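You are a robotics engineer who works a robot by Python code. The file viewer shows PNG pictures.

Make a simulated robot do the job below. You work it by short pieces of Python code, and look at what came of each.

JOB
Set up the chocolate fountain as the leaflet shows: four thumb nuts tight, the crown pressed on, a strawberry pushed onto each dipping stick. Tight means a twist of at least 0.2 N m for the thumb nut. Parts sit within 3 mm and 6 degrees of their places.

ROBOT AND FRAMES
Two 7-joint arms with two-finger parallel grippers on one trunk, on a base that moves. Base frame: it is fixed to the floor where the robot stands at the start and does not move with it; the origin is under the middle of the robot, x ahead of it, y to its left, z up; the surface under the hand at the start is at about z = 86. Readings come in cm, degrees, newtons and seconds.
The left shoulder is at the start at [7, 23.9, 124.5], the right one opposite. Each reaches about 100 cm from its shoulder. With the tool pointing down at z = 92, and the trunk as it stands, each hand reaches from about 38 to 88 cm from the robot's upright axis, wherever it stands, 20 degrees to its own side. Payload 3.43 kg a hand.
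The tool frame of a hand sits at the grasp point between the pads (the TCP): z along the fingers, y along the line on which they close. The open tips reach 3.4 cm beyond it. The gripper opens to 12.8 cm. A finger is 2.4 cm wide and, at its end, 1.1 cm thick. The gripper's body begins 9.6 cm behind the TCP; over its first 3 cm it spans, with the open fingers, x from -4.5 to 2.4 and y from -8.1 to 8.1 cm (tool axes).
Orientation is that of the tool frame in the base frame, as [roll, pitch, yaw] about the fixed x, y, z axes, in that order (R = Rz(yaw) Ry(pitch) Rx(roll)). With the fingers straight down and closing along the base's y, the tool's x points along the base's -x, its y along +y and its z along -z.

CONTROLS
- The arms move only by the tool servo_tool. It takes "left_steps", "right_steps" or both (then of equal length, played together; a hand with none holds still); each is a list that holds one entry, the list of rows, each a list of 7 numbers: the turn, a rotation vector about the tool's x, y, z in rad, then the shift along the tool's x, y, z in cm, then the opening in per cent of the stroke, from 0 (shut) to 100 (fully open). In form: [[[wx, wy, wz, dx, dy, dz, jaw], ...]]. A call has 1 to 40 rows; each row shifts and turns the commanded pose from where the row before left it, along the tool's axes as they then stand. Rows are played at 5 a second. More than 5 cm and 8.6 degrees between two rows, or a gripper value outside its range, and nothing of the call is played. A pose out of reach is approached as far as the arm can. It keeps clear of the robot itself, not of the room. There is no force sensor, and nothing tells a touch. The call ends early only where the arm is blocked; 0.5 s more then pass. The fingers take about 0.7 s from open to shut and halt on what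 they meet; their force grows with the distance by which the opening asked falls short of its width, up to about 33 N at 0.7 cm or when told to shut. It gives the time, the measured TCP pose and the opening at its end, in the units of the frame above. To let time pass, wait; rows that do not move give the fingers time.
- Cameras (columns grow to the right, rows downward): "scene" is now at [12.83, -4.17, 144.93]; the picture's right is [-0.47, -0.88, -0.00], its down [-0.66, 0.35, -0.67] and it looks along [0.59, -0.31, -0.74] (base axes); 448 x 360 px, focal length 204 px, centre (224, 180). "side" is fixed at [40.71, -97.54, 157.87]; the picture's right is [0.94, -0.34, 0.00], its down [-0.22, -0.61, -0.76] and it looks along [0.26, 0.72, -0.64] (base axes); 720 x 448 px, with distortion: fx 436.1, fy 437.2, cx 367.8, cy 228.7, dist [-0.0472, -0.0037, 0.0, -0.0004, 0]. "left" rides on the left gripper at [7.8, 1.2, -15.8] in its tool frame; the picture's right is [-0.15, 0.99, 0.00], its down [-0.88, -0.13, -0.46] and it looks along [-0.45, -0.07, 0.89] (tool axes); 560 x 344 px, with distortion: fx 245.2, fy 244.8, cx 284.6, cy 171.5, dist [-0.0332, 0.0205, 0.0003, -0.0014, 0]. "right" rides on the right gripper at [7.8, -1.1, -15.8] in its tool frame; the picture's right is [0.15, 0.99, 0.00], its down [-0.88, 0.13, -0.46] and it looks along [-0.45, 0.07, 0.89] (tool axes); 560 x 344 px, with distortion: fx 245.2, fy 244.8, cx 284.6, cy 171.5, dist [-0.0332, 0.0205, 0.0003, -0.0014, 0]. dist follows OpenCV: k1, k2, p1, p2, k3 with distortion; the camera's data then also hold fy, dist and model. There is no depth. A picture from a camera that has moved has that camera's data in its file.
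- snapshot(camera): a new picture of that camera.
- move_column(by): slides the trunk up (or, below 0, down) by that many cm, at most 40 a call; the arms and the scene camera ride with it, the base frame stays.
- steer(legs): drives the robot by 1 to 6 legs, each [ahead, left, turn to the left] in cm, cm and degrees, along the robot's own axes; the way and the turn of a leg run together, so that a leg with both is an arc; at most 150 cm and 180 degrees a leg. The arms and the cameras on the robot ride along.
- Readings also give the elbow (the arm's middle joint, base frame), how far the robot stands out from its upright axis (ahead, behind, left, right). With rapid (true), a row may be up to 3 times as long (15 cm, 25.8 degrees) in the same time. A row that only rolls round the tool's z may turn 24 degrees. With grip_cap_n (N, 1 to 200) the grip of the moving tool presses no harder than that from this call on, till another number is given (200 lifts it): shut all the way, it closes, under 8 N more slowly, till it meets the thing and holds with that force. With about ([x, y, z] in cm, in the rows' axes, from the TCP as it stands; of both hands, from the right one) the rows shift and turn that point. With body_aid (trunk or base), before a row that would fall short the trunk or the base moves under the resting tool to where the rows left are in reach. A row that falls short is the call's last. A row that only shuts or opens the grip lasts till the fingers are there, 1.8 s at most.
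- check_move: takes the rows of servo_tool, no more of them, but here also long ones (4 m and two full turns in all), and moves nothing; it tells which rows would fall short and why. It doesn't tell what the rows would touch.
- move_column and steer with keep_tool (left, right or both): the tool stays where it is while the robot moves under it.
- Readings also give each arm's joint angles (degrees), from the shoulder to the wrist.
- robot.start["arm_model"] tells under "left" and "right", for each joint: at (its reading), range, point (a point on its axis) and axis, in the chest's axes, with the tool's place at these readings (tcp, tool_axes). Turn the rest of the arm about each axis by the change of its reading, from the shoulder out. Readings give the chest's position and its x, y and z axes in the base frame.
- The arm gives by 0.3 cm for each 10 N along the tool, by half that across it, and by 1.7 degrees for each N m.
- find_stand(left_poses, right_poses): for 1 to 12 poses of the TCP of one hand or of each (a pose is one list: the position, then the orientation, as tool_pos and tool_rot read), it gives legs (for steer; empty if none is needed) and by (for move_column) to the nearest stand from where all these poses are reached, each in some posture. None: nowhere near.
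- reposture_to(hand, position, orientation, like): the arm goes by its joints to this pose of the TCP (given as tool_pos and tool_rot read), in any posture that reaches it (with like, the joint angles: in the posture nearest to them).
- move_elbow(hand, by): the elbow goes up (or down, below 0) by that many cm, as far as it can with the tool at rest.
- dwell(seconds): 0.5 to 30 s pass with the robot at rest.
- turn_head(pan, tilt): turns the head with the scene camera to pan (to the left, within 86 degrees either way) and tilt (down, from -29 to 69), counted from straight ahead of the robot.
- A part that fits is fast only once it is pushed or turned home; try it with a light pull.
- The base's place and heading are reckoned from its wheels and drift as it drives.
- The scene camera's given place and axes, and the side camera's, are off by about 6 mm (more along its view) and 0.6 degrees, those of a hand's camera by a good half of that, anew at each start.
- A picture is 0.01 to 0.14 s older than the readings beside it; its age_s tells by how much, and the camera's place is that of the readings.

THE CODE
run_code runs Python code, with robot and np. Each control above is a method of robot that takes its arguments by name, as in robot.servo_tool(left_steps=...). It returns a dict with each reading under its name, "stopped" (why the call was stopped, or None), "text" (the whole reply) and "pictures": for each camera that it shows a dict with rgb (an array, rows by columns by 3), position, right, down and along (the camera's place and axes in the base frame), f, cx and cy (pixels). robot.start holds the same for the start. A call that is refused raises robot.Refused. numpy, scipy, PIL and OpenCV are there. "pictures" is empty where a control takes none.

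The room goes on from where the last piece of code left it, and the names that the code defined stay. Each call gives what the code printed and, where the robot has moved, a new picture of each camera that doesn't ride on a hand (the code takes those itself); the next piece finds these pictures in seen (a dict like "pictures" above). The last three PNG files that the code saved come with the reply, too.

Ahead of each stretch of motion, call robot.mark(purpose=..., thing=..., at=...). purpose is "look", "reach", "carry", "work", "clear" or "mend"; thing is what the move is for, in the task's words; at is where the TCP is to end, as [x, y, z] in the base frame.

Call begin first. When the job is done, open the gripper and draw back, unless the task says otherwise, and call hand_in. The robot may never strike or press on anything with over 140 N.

Request:
begin()

```text
The code runs in /workdir/runs/start0.
time: 0.0
left_tool_pos: [65.9, -4.91, 120.03]
left_tool_rot: [179.9, -0.1, -180.0]
left_finger_gap: 12.82
left_joint angles: [101.9, 3.1, -77.9, 65.8, -84.2, 106.2, -115.2]
left_elbow: [48.8, 23.54, 134.06]
right_tool_pos: [38.04, -46.86, 118.65]
right_tool_rot: [179.9, -0.1, -179.9]
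right_finger_gap: 12.8
right_joint angles: [8.0, 123.4, -2.1, 124.8, -58.5, 77.1, -151.9]
right_elbow: [7.2, -59.81, 147.99]
trunk travel left (down, up): [-72.5, 21.5]
robot x, y, heading: [0.09, -0.04, -0.0]
stands out: [71.2, 29.9, 30.7, 68.8]
chest position: [0.39, -0.29, 124.5]
chest axes: [[1.0, 0.0, -0.0034], [0.0, 1.0, 0.002], [0.0034, -0.002, 1.0]]
head pan, tilt: [-27.9, 47.7]
at 0 s; pictures: scene, side
```

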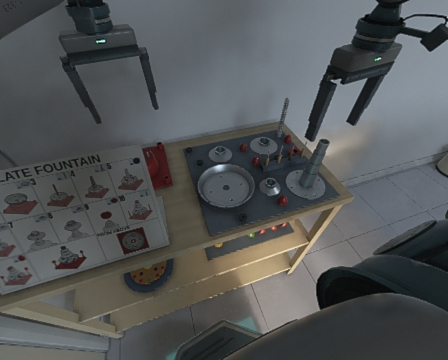

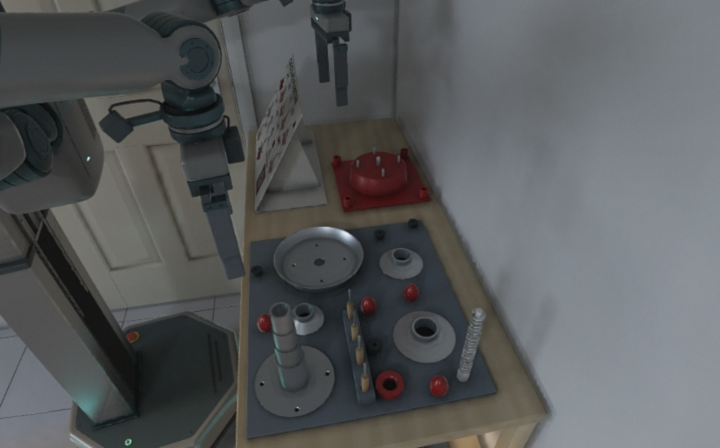

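```python
from PIL import Image
import cv2, json
def save(p,name,s=2,box=None):
    im=Image.fromarray(p['rgb'].astype(np.uint8)) if isinstance(p,dict) else Image.fromarray(p)
    if box: im=im.crop(box)
    im=im.resize((int(im.width*s),int(im.height*s)),Image.LANCZOS); im.save(name)
print(robot.start.keys())
P={}
for c in ['left','right','scene','side']:
    r=robot.snapshot(camera=c); P[c]=r['pictures'][c]
    print({k:v for k,v in P[c].items() if k!='rgb'})
print(robot.start['arm_model'])
save(P['left'],'l.png',2);save(P['right'],'r.png',2);save(P['scene'],'s.png',5,(0,130,200,310))
```

```text
dict_keys(['stopped', 'text', 'time', 'left_tool_pos', 'left_tool_rot', 'left_finger_gap', 'left_joint angles', 'left_elbow', 'right_tool_pos', 'right_tool_rot', 'right_finger_gap', 'right_joint angles', 'right_elbow', 'trunk travel left (down, up)', 'robot x, y, heading', 'stands out', 'chest position', 'chest axes', 'head pan, tilt', 'pictures', 'arm_model'])
{'position': array([ 58.08,  -3.78, 135.8 ]), 'right': array([ 1.460e-01,  9.893e-01, -3.000e-04]), 'down': array([ 0.8813, -0.13  ,  0.4544]), 'along': array([ 0.4495, -0.0666, -0.8907]), 'f': 245.2, 'cx': 284.6, 'cy': 171.5, 'fy': 244.8, 'dist': array([-0.0332,  0.0205,  0.0003, -0.0014,  0.    ]), 'model': 'radial', 'age_s': 0.118}
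{'position': array([ 30.26, -47.94, 134.44]), 'right': array([-0.1469,  0.9892,  0.0017]), 'down': array([0.8816, 0.1301, 0.4538]), 'along': array([ 0.4486,  0.0682, -0.8912]), 'f': 245.2, 'cx': 284.6, 'cy': 171.5, 'fy': 244.8, 'dist': array([-0.0332,  0.0205,  0.0003, -0.0014,  0.    ]), 'model': 'radial', 'age_s': 0.095}
{'position': array([ 12.83,  -4.17, 144.93]), 'right': array([-4.677e-01, -8.839e-01, -1.000e-04]), 'down': array([-0.6556,  0.347 , -0.6706]), 'along': array([ 0.5928, -0.3136, -0.7418]), 'f': 203.7, 'cx': 224.0, 'cy': 180.0, 'age_s': 0.106}
{'position': array([ 40.71, -97.54, 157.87]), 'right': array([ 0.9406, -0.3395,  0.    ]), 'down': array([-0.2189, -0.6066, -0.7643]), 'along': array([ 0.2595,  0.7189, -0.6449]), 'f': 436.1, 'cx': 367.8, 'cy': 228.7, 'fy': 437.2, 'dist': array([-0.0472, -0.0037,  0.    , -0.0004,  0.    ]), 'model': 'radial', 'age_s': 0.11}
{'left': {'at': [101.85, 3.09, -77.91, 65.83, -84.2, 106.2, -115.18], 'range': [[-66.0, 170.0], [-23.0, 147.0], [-147.0, 147.0], [2.0, 144.0], [-164.0, 164.0], [-115.0, 115.0], [-172.0, 172.0]], 'point': [[6.57, 16.57, 0.03], [6.57, 24.19, 0.01], [19.12, 24.89, 2.69], [48.43, 23.33, 9.65], [55.71, 15.44, 13.03], [65.03, -4.43, 19.53], [65.06, -4.45, 14.03]], 'axis': [[0.0, -1.0, 0.002], [-0.2087, 0.0019, 0.978], [-0.9766, -0.0543, -0.2083], [0.2151, -0.211, -0.9535], [-0.4069, 0.8682, -0.2839], [0.905, 0.4255, 0.0041], [-0.0059, 0.0029, 1.0]], 'slides': [False, False, False, False, False, False, False], 'tcp': [65.17, -4.5, -4.07], 'tool_axes': [[-1.0, 0.0, -0.0059], [0.0001, 1.0, -0.0029], [0.0059, -0.0029, -1.0]]}, 'right': {'at': [8.05, 123.44, -2.09, 124.81, -58.51, 77.09, -151.86], 'range': [[-66.0, 170.0], [-23.0, 147.0], [-147.0, 147.0], [2.0, 144.0], [-164.0, 164.0], [-115.0, 115.0], [-172.0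, 172.0]], 'point': [[6.57, -16.08, 0.09], [6.57, -23.7, 0.11], [5.56, -34.41, 7.14], [6.43, -59.46, 23.91], [17.34, -56.79, 23.22], [37.04, -46.27, 18.2], [37.07, -46.29, 12.7]], 'axis': [[0.0, -1.0, 0.002], [-0.9897, -0.0003, -0.1434], [-0.079, -0.8334, 0.5471], [-0.0834, 0.5524, 0.8294], [0.8607, 0.4594, -0.2194], [-0.4718, 0.8817, -0.0049], [0.0059, -0.0024, -1.0]], 'slides': [False, False, False, False, False, False, False], 'tcp': [37.18, -46.33, -5.4], 'tool_axes': [[-1.0, -0.0002, -0.0059], [-0.0002, 1.0, -0.0024], [0.0059, -0.0024, -1.0]]}}
at 0 s; pictures: l.png, r.png, s.png
```

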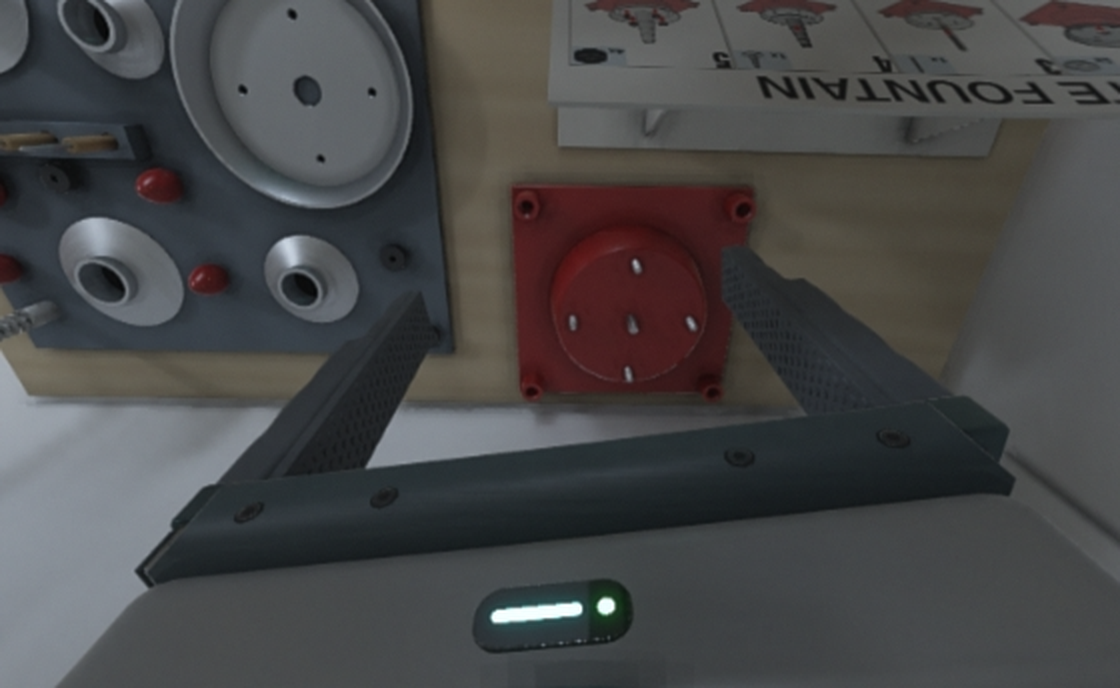

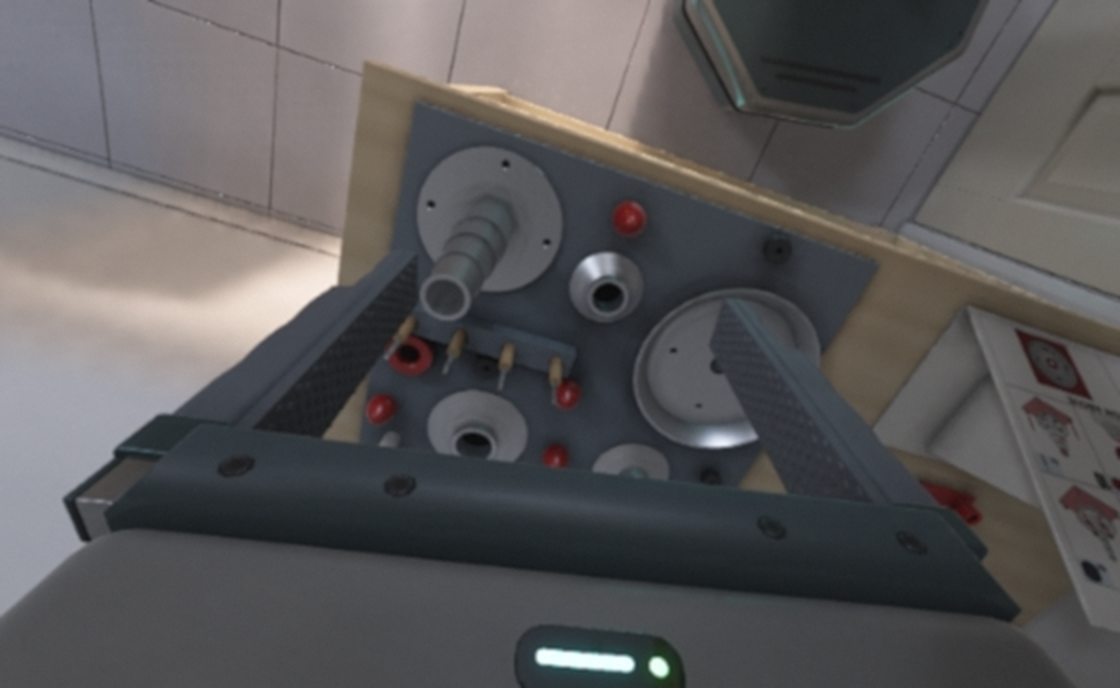

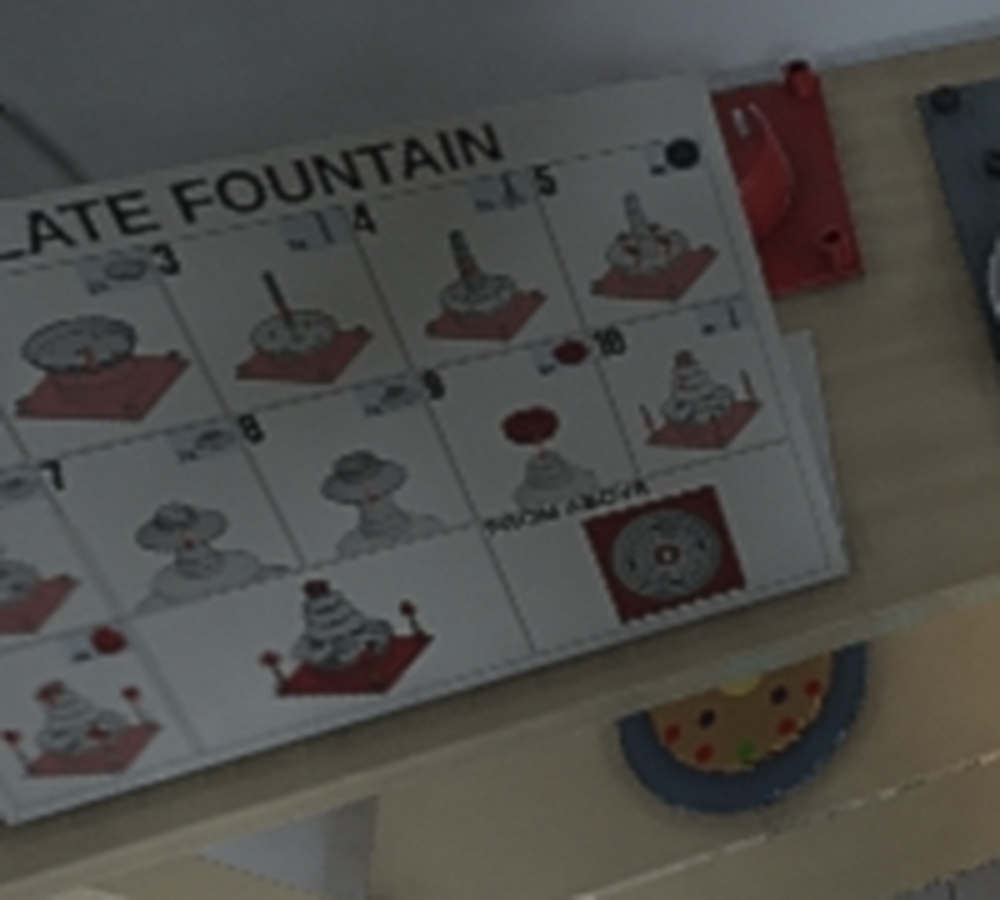

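```python
robot.mark(purpose="look",thing="leaflet",at=[65.9,-4.9,120])
r=robot.turn_head(pan=10,tilt=52)
print(r['text'])
def stack(c,n=6):
    ps=[robot.snapshot(camera=c)['pictures'][c] for i in range(n)]
    p=dict(ps[0]); p['rgb']=np.mean([q['rgb'].astype(float) for q in ps],0); return p
p=stack('scene',8); P['scene2']=p
print({k:v for k,v in p.items() if k!='rgb'})
save(p,'s.png',2)
```

```text
time: 1.4
left_tool_pos: [65.89, -4.89, 120.02]
left_tool_rot: [179.9, -0.1, -180.0]
left_finger_gap: 12.82
left_joint angles: [101.8, 3.1, -77.9, 65.8, -84.2, 106.3, -115.2]
left_elbow: [48.8, 23.54, 134.06]
right_tool_pos: [38.0, -46.88, 118.63]
right_tool_rot: [179.9, -0.1, -179.9]
right_finger_gap: 12.8
right_joint angles: [8.1, 123.4, -2.2, 124.8, -58.5, 77.2, -151.9]
right_elbow: [7.2, -59.81, 147.99]
trunk travel left (down, up): [-72.5, 21.5]
robot x, y, heading: [0.09, -0.04, -0.0]
stands out: [71.2, 29.9, 30.7, 68.8]
chest position: [0.39, -0.28, 124.5]
chest axes: [[1.0, 0.0, -0.0034], [0.0, 1.0, 0.002], [0.0034, -0.002, 1.0]]
head pan, tilt: [9.9, 51.9]
{'position': array([ 13.25,   1.07, 144.34]), 'right': array([ 0.1723, -0.985 , -0.0025]), 'down': array([-0.7775, -0.1344, -0.6143]), 'along': array([ 0.6048,  0.1078, -0.7891]), 'f': 203.7, 'cx': 224.0, 'cy': 180.0, 'age_s': 0.119}
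at 1 s; pictures: scene, side, s.png
```

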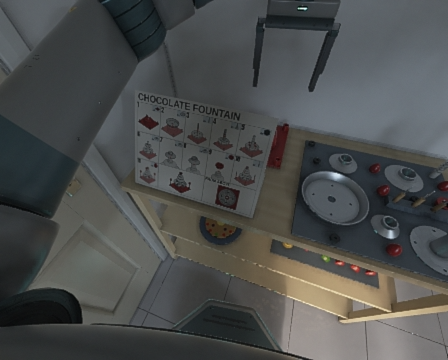

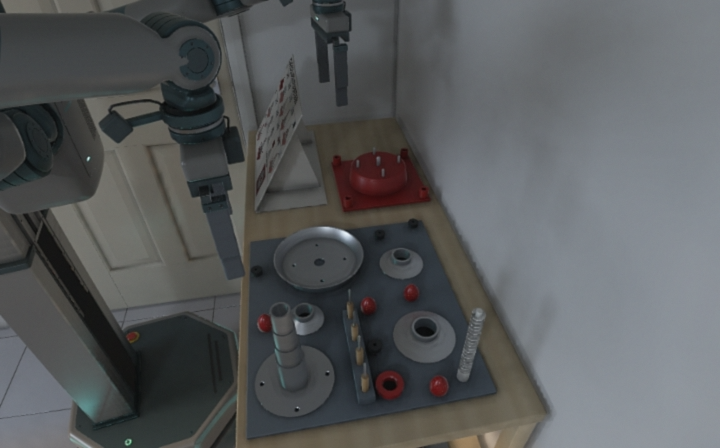

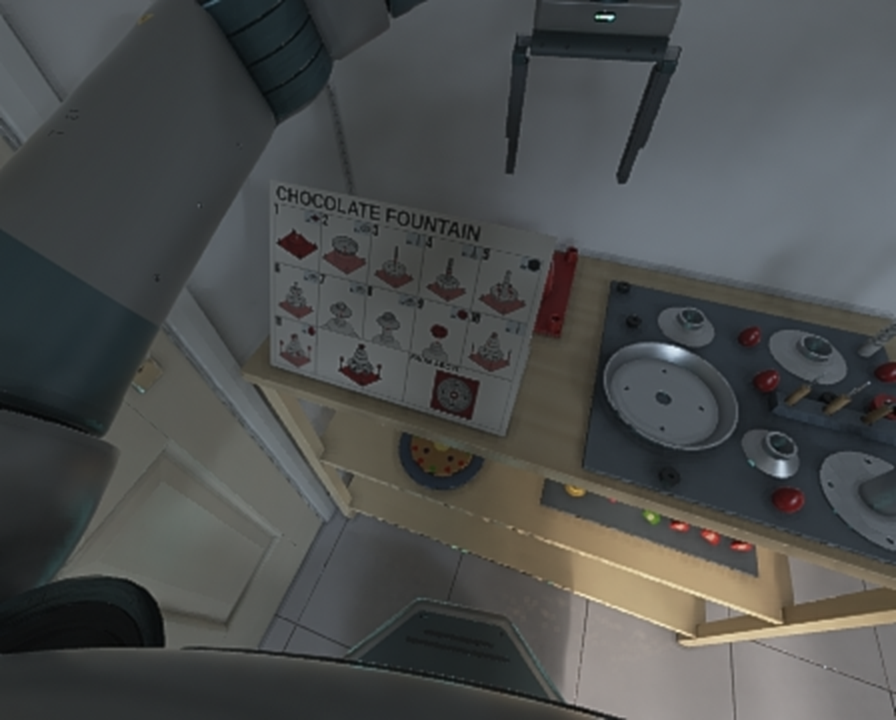

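```python
def enh(a,g=1.0):
    a=a.astype(float); lo,hi=np.percentile(a,0.5),np.percentile(a,99.7); return (np.clip((a-lo)/(hi-lo),0,1)**g*255).astype(np.uint8)
p=stack('scene',16)
src=np.float32([[135.5,91],[278,118],[252,217],[134,182]]); dst=np.float32([[0,0],[1400,0],[1400,1100],[0,1100]])
H=cv2.getPerspectiveTransform(src,dst)
w=cv2.warpPerspective(p['rgb'].astype(np.float32),H,(1400,1100),flags=cv2.INTER_CUBIC)
Image.fromarray(enh(w)).save('leaf.png')
ps=stack('side',8); P['side']=ps
save(enh(ps['rgb'],0.8),'side.png',4,(230,130,530,440))
pl=stack('left',8); P['left']=pl
pr=stack('right',8); P['right']=pr
save(enh(pl['rgb'],0.8),'l.png',3,(0,0,440,230))
```

```text
at 1 s; pictures: leaf.png, side.png, l.png
```

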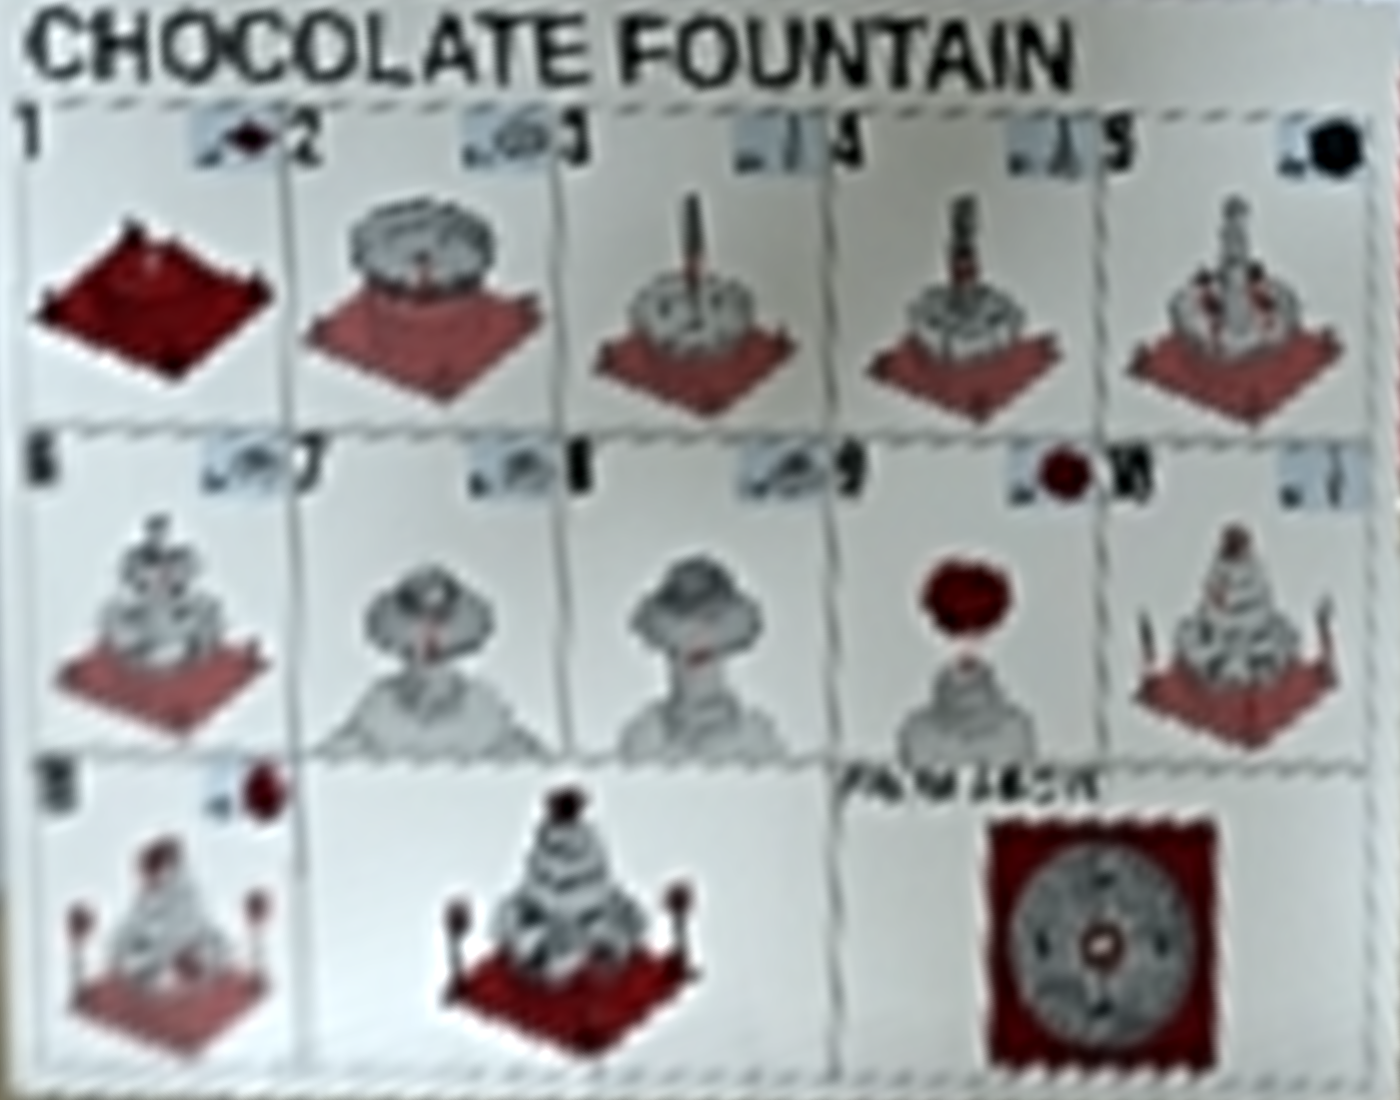

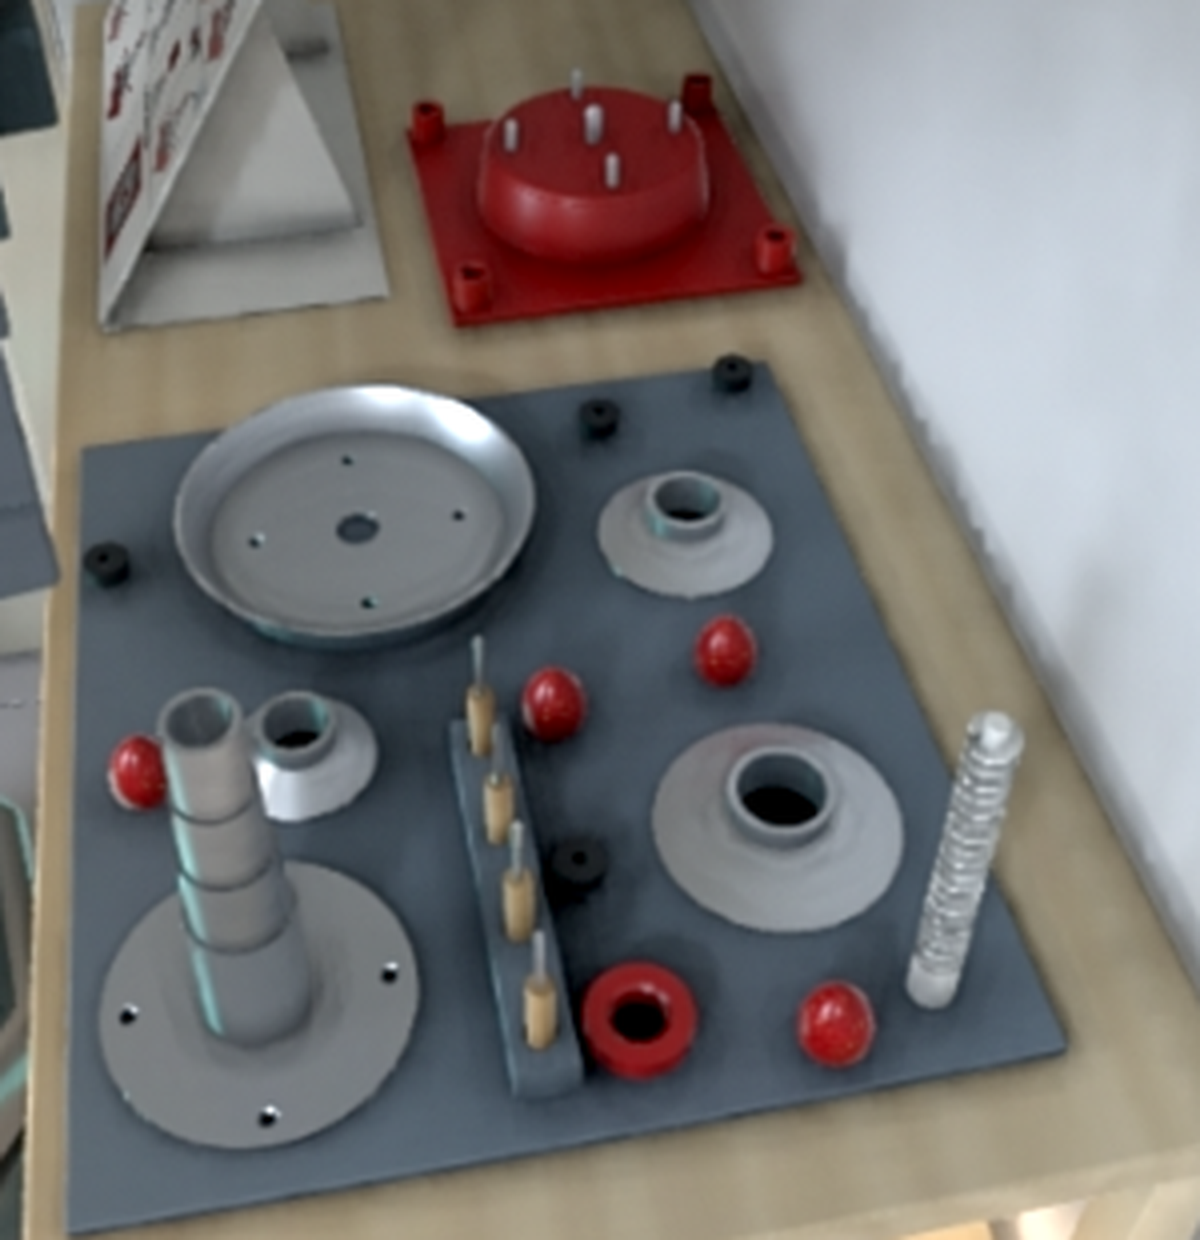

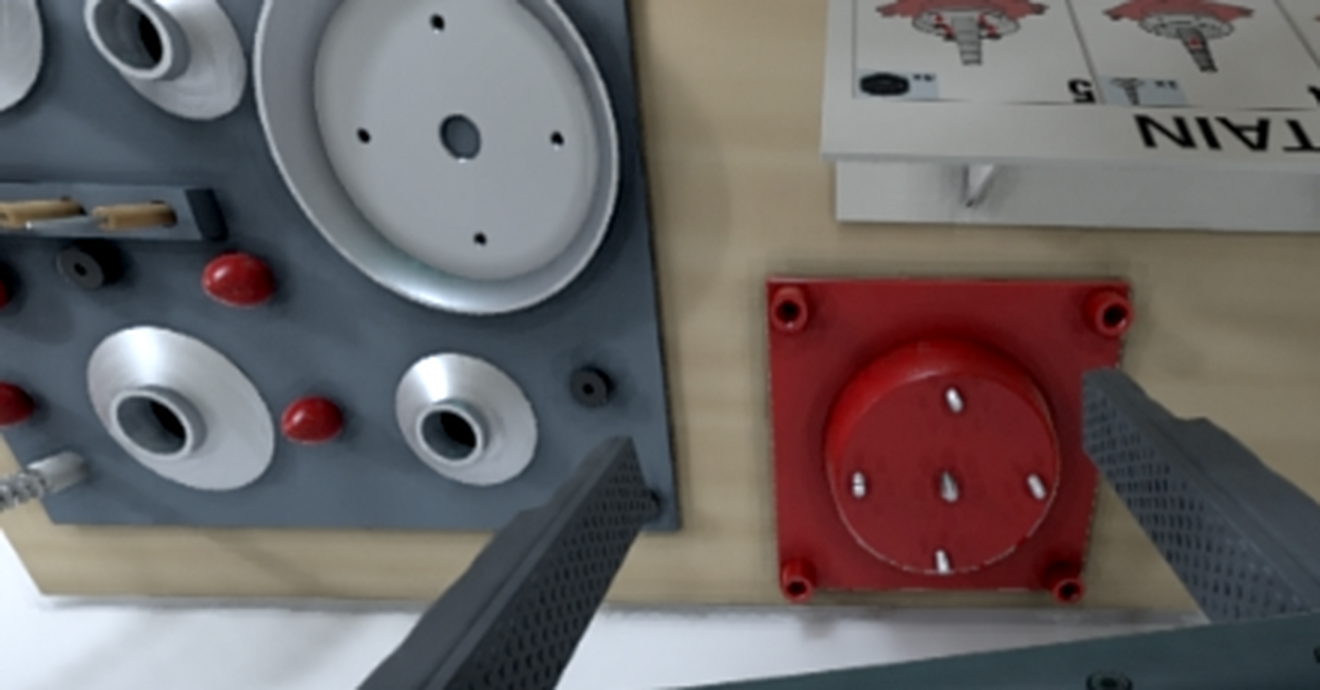

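```python
from scipy.spatial.transform import Rotation as Rot
from scipy.optimize import least_squares
from PIL import ImageDraw
np.set_printoptions(precision=2,suppress=True,linewidth=160)
def camR(p): 
    R=np.stack([p['right'],p['down'],p['along']],1).astype(float); U,S,V=np.linalg.svd(R); return U@V
def camK(p): return np.array([[p['f'],0,p['cx']],[0,p.get('fy',p['f']),p['cy']],[0,0,1.]]), np.array(p.get('dist',np.zeros(5)),float)
def proj(p,X):
    X=np.atleast_2d(np.array(X,float)); K,d=camK(p); Xc=(X-p['position'])@camR(p)
    x=Xc[:,0]/Xc[:,2]; y=Xc[:,1]/Xc[:,2]; r2=x*x+y*y; k=1+d[0]*r2+d[1]*r2**2+d[4]*r2**3
    xd=x*k+2*d[2]*x*y+d[3]*(r2+2*x*x); yd=y*k+d[2]*(r2+2*y*y)+2*d[3]*x*y
    return np.stack([K[0,0]*xd+K[0,2],K[1,1]*yd+K[1,2]],1)
def ray(p,uv):
    K,d=camK(p); uv=np.array(uv,float).reshape(-1,1,2)
    n=cv2.undistortPointsIter(uv,K,d,None,None,(cv2.TERM_CRITERIA_COUNT,30,0)).reshape(-1,2)
    v=np.c_[n,np.ones(len(n))]@camR(p).T; return v/np.linalg.norm(v,axis=1,keepdims=True)
def onz(p,uv,z):
    v=ray(p,uv); t=(z-p['position'][2])/v[:,2]; return (p['position']+v*t[:,None]).squeeze()
def tri(obs):
    A=np.zeros((3,3));b=np.zeros(3)
    for p,uv in obs:
        v=ray(p,uv)[0]; M=np.eye(3)-np.outer(v,v); A+=M;b+=M@p['position']
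    X=np.linalg.solve(A,b); return X,[ (proj(p,X)[0]-uv).round(1) for p,uv in obs]
def zoom(p,name,box,s=6,g=0.8,grid=10,pts=None,curves=None,ret=False):
    x0,y0,x1,y1=[int(b) for b in box]; Hh,W=p['rgb'].shape[:2]; x0=max(x0,0);y0=max(y0,0);x1=min(x1,W);y1=min(y1,Hh)
    a=p['rgb'][y0:y1,x0:x1].astype(np.float32); a=cv2.resize(a,None,fx=s,fy=s,interpolation=cv2.INTER_CUBIC)
    im=Image.fromarray(enh(a,g)); d=ImageDraw.Draw(im)
    T=lambda u,v:((u-x0+0.5)*s-0.5,(v-y0+0.5)*s-0.5)
    if grid:
        for u in range((x0//grid+1)*grid,x1,grid):
            d.line([T(u,y0)[0],0,T(u,y0)[0],6],fill=(255,255,0)); d.text((T(u,y0)[0]-8,7),str(u),fill=(255,255,0))
        for v in range((y0//grid+1)*grid,y1,grid):
            d.line([0,T(x0,v)[1],6,T(x0,v)[1]],fill=(255,255,0)); d.text((8,T(x0,v)[1]-5),str(v),fill=(255,255,0))
    if pts is not None:
        for u,v in np.atleast_2d(pts):
            a,b=T(u,v); d.line([a-4,b,a+4,b],fill=(0,255,0)); d.line([a,b-4,a,b+4],fill=(0,255,0))
    if curves is not None:
        for c in curves:
            for u,v in c:
                a,b=T(u,v); d.ellipse([a-0.8,b-0.8,a+0.8,b+0.8],fill=(0,255,0))
    if ret: return im
    im.save(name); print(name,'px = %g + x/%g, %g + y/%g'%(x0-0.5+0.5/s,s,y0-0.5+0.5/s,s))
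zoom(P['right'],'r.png',(170,50,430,260),5)
zoom(P['scene'],'s.png',(170,90,360,250),6)
zoom(P['scene2'],'s2.png',(260,110,448,290),6)
```

```text
r.png px = 169.6 + x/5, 49.6 + y/5
s.png px = 169.583 + x/6, 89.5833 + y/6
s2.png px = 259.583 + x/6, 109.583 + y/6
at 1 s; pictures: r.png, s.png, s2.png
```

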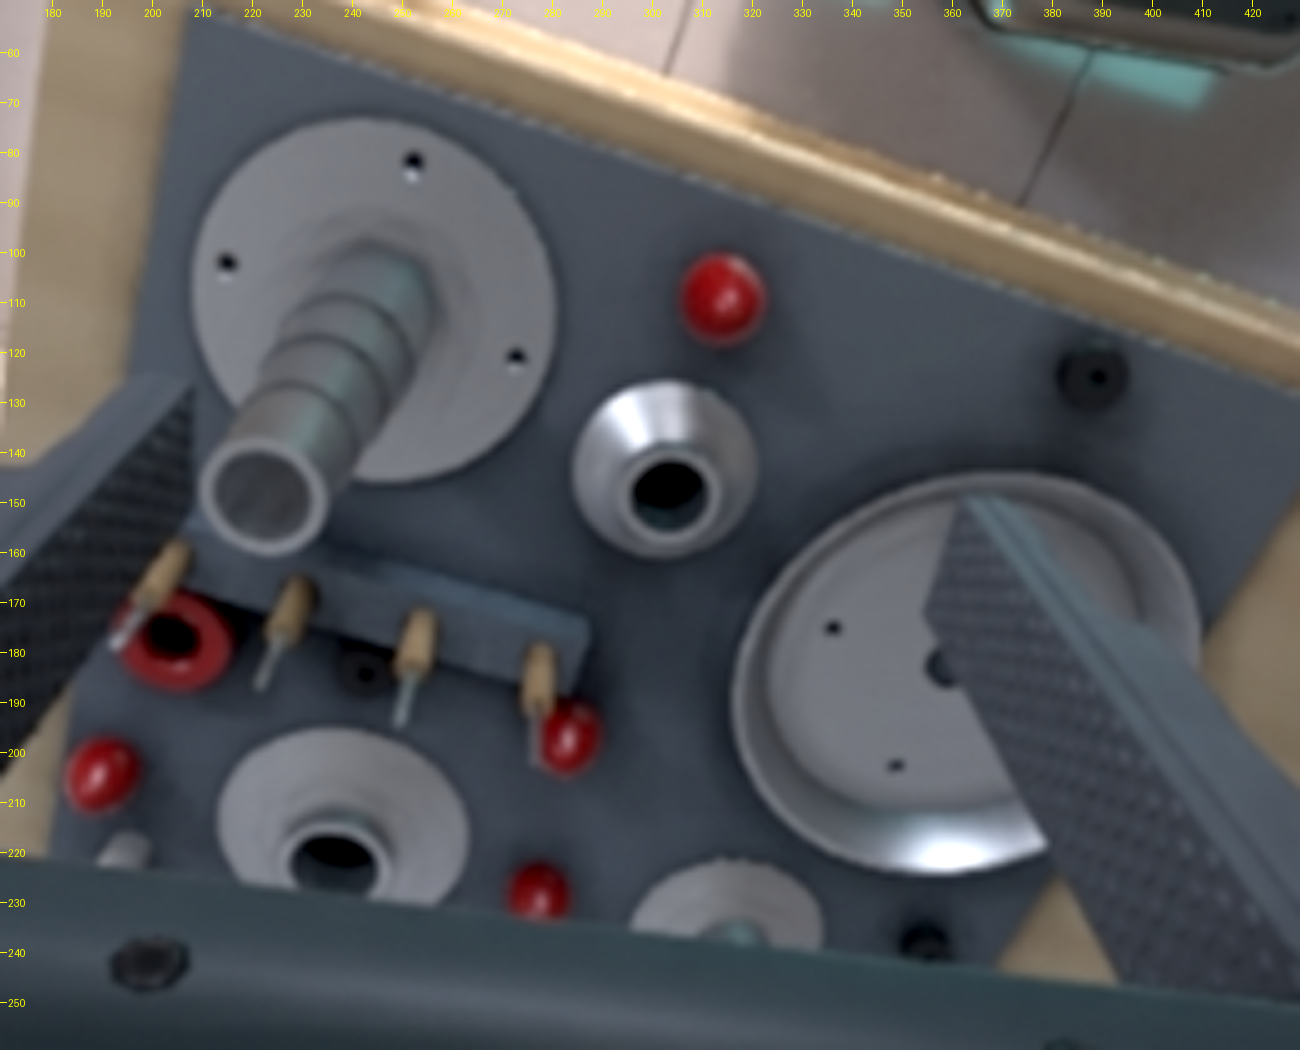

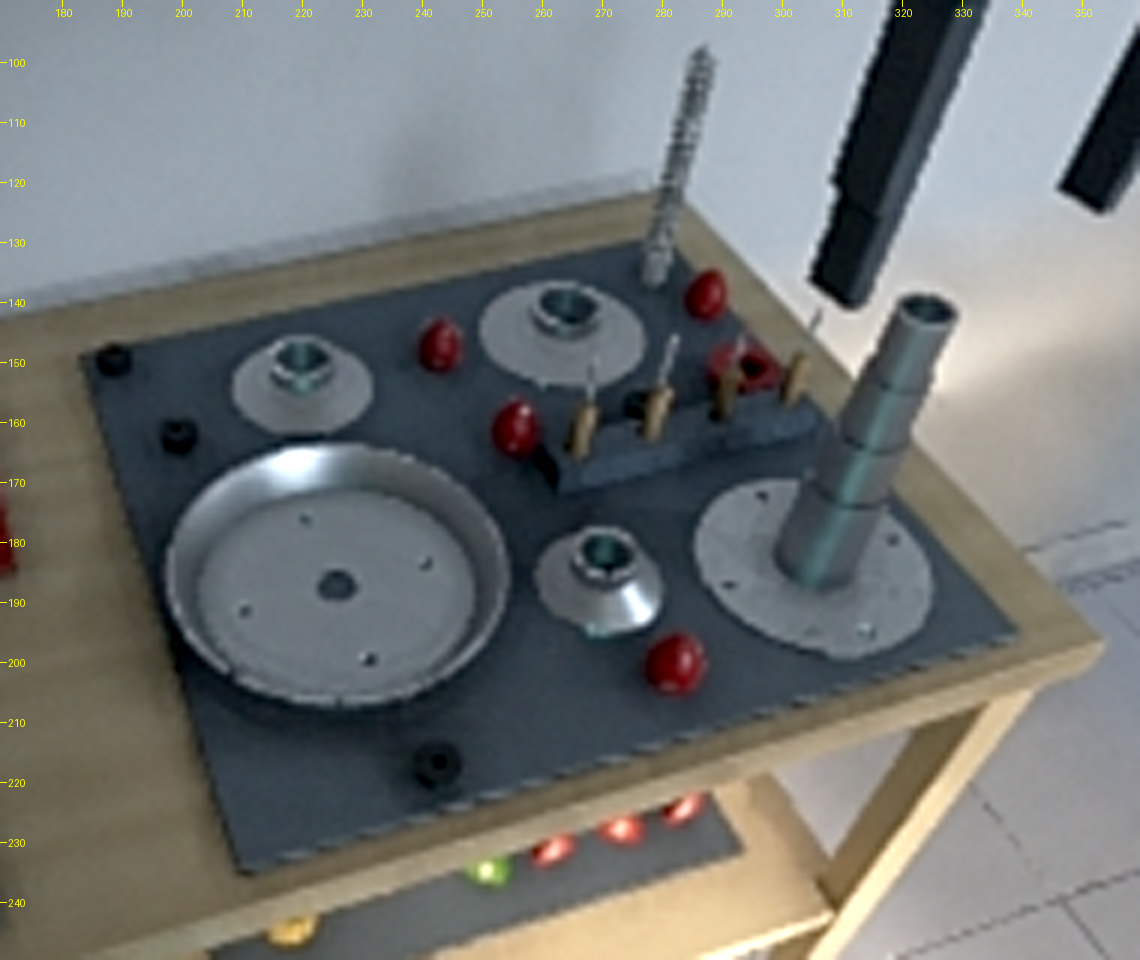

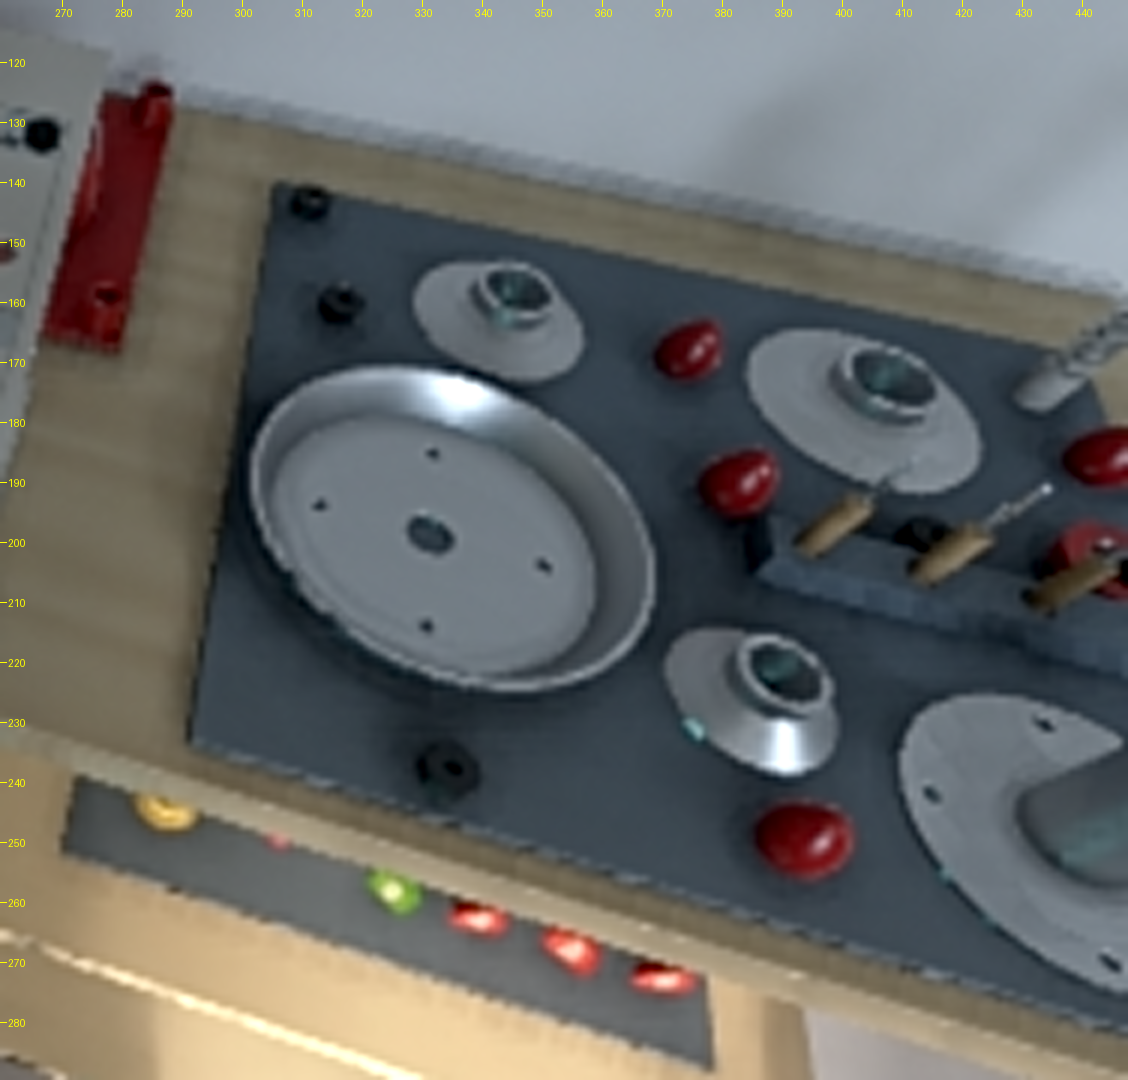

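```python
cv={'side':lambda x,y:(229.625+x/4,129.625+y/4),'left':lambda x,y:(-1/3+x/3,-1/3+y/3),'right':lambda x,y:(169.6+x/5,49.6+y/5),
'scene':lambda x,y:(169.583+x/6,89.583+y/6),'scene2':lambda x,y:(259.583+x/6,109.583+y/6)}
O={'side':dict(bN=(256,541),bF=(459,516),bL=(347,460),bR=(368,602),bC=(357,528),tN=(128,1015),tF=(390,973),tR=(268,1117),mNL=(82,450),mFL=(767,362),mFR=(1066,1046),mNR=(69,1232),
 n1=(105,557),n2=(599,411),n3=(732,367),n4=(579,858),sN=(511,123),sF=(675,105),sL=(576,72),sR=(613,157),sC=(594,108),kNL=(428,108),kFL=(697,80),kNR=(472,271),kFR=(776,236),
 T=(199,717),tierS=(296,720),tierM=(686,497),tierL=(779,789),crown=(640,1009),s1=(141,772),s2=(554,704),s3=(726,651),s4=(836,1023),aug=(995,722),d1=(478,638),d3=(517,824),d4=(540,933),
 pNL=(407,130),pNR=(454,318),pFR=(802,278)),
'left':dict(bN=(437,22),bF=(480,239),bL=(557,138),bR=(363,135),bC=(460,136),mFL=(681,528),mFR=(52,523),n2=(589,388),n4=(80,269),sN=(957,405),sF=(943,568),sL=(1041,492),sR=(858,491),sC=(950,495),kNR=(789,311),kNL=(1113,315),kFR=(796,586),kFL=(1069,591),
 tierS=(130,30),tierM=(448,433),tierL=(151,423),s2=(239,279),s3=(313,420),pNR=(767,281),pNL=(1130,284),d1=(27,226)),
'right':dict(bR=(833,628),bF=(896,766),tN=(414,161),tR=(227,262),tL=(516,357),n1=(1098,377),n4=(366,674),T=(262,497),tierS=(668,495),tierL=(334,863),crown=(174,643),s1=(722,299),s2=(568,735),s4=(103,774),d4=(114,646),d3=(260,688),d2=(400,724),d1=(535,765)),
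'scene':dict(bN=(369,659),bF=(306,520),bL=(245,610),bR=(426,564),bC=(336,585),tN=(866,631),tF=(762,496),tL=(728,584),tR=(893,540),mNL=(243,877),mFL=(79,356),mNR=(1020,632),n1=(439,762),T=(927,310),tierS=(604,550),tierM=(302,358),tierL=(567,304),s1=(675,663),s2=(516,428),s3=(441,346),s4=(706,294),aug=(703,48),d2=(675,336),d4=(820,312),crown=(748,363)),
'scene2':dict(bN=(426,626),bF=(433,454),bL=(321,505),bR=(544,566),bC=(430,535),tF=(1044,724),tL=(932,794),tN=(1110,963),mNL=(188,742),mFL=(275,183),n1=(453,768),n2=(343,297),n3=(313,196),tierS=(786,672),tierM=(516,290),tierL=(891,378),s1=(804,840),s2=(739,483),s3=(689,350),d2=(1048,488),kNR=(108,295),kFR=(157,90))}
OB=[(c,k,np.array(cv[c](*v))) for c in O for k,v in O[c].items()]
names=sorted({k for c,k,v in OB if sum(kk==k for _,kk,_ in OB)>1})
OB=[o for o in OB if o[1] in names]
X0={k:tri([(P[c],v) for c,kk,v in OB if kk==k])[0] for k in names}
def corr(p,d):
    q=dict(p); R=camR(p); q['position']=p['position']+R@d[:3]; R2=R@Rot.from_rotvec(d[3:6]).as_matrix(); q['right'],q['down'],q['along']=R2.T; return q
ci={'left':0,'right':1,'side':2,'scene':3,'scene2':3}
sig=np.array([[.2,.2,.25,.004,.004,.004]]*2+[[.4,.4,.6,.007,.007,.007]]*2)
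def res(x):
    D=x[:24].reshape(4,6); Xs=x[24:].reshape(-1,3); Q={c:corr(P[c],D[ci[c]]) for c in ci}
    r=[(proj(Q[c],Xs[names.index(k)])[0]-v)/0.35 for c,k,v in OB]
    return np.r_[np.concatenate(r),(D/sig).ravel()]
s=least_squares(res,np.r_[np.zeros(24),np.concatenate([X0[k] for k in names])],loss='soft_l1')
D0=s.x[:24].reshape(4,6); X={k:s.x[24+3*i:27+3*i] for i,k in enumerate(names)}
print(D0[:,:3],np.degrees(D0[:,3:])); rr=res(s.x)[:2*len(OB)].reshape(-1,2)*.35; print('rms',rr.std())
for k in names: print(k,X[k],max(np.linalg.norm(r) for r,o in zip(rr,OB) if o[1]==k).round(1))
Q={c:corr(P[c],D0[ci[c]]) for c in ci}
```

```text
[[-0.05  0.29 -0.25]
 [ 0.06 -0.07 -0.03]
 [ 0.14  0.25  0.88]
 [ 0.12  0.27  1.24]] [[-0.14  0.01 -0.  ]
 [-0.23 -0.01 -0.3 ]
 [-0.51 -0.04  0.42]
 [-0.6   0.11  0.03]]
rms 0.19316303528225023
T [ 42.54 -53.85 106.17] 0.4
aug [ 70.82 -63.46 104.84] 0.0
bC [ 54.36 -27.11  86.96] 0.3
bF [ 60.12 -28.12  86.86] 0.2
bL [ 55.32 -21.43  86.95] 0.3
bN [ 48.7  -26.17  86.96] 0.2
bR [ 53.42 -32.84  86.93] 0.2
crown [ 57.72 -61.13  88.39] 0.7
d1 [ 55.91 -45.5   96.6 ] 0.6
d2 [ 54.87 -50.56  96.7 ] 0.3
d3 [ 54.21 -55.72  96.44] 0.3
d4 [ 53.34 -60.89  96.36] 0.9
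kFL [90.66  7.83 89.28] 0.2
kFR [ 87.35 -12.56  89.21] 0.5
kNL [70.22 10.89 89.4 ] 0.1
kNR [67.07 -9.29 89.3 ] 0.1
mFL [ 82.84 -21.05  86.12] 0.7
mFR [ 74.94 -68.37  86.52] 0.2
mNL [ 40.52 -14.16  86.19] 0.5
mNR [ 32.81 -61.36  86.34] 0.1
n1 [ 40.45 -25.73  88.19] 0.1
n2 [ 70.35 -23.75  88.11] 0.3
n3 [ 79.6  -22.74  88.04] 0.0
n4 [ 58.09 -52.89  88.18] 0.3
pNL [69.04 12.86 86.63] 0.1
pNR [ 65.39 -10.61  86.89] 0.2
s1 [ 39.76 -40.82  88.06] 0.2
s2 [ 60.09 -43.73  87.94] 0.4
s3 [ 69.71 -43.62  87.97] 0.4
s4 [ 65.53 -64.46  87.87] 0.2
sC [78.88 -0.78 94.21] 0.1
sF [84.51 -1.69 93.74] 0.1
sL [79.78  5.06 93.67] 0.1
sN [73.2   0.21 93.68] 0.1
sR [77.95 -6.52 93.89] 0.2
tF [ 48.23 -54.91  87.  ] 0.2
tL [ 43.51 -48.21  86.95] 0.3
tN [ 36.79 -52.9   86.96] 0.4
tR [ 41.52 -59.59  86.88] 0.2
tierL [ 67.97 -53.38  89.33] 0.7
tierM [ 71.64 -33.67  89.4 ] 0.5
tierS [ 47.45 -41.44  89.39] 1.1
at 1 s; pictures: none, as the robot has not moved
```

```python
zoom(P['right'],'r.png',(0,0,260,230),5,grid=20)
zoom(P['side'],'s.png',(80,0,420,290),4,g=0.6,grid=20)
zoom(P['scene'],'s2.png',(240,0,448,260),5,g=0.6,grid=20)
```

```text
r.png px = -0.4 + x/5, -0.4 + y/5
s.png px = 79.625 + x/4, -0.375 + y/4
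s2.png px = 239.6 + x/5, -0.4 + y/5
at 1 s; pictures: r.png, s.png, s2.png
```

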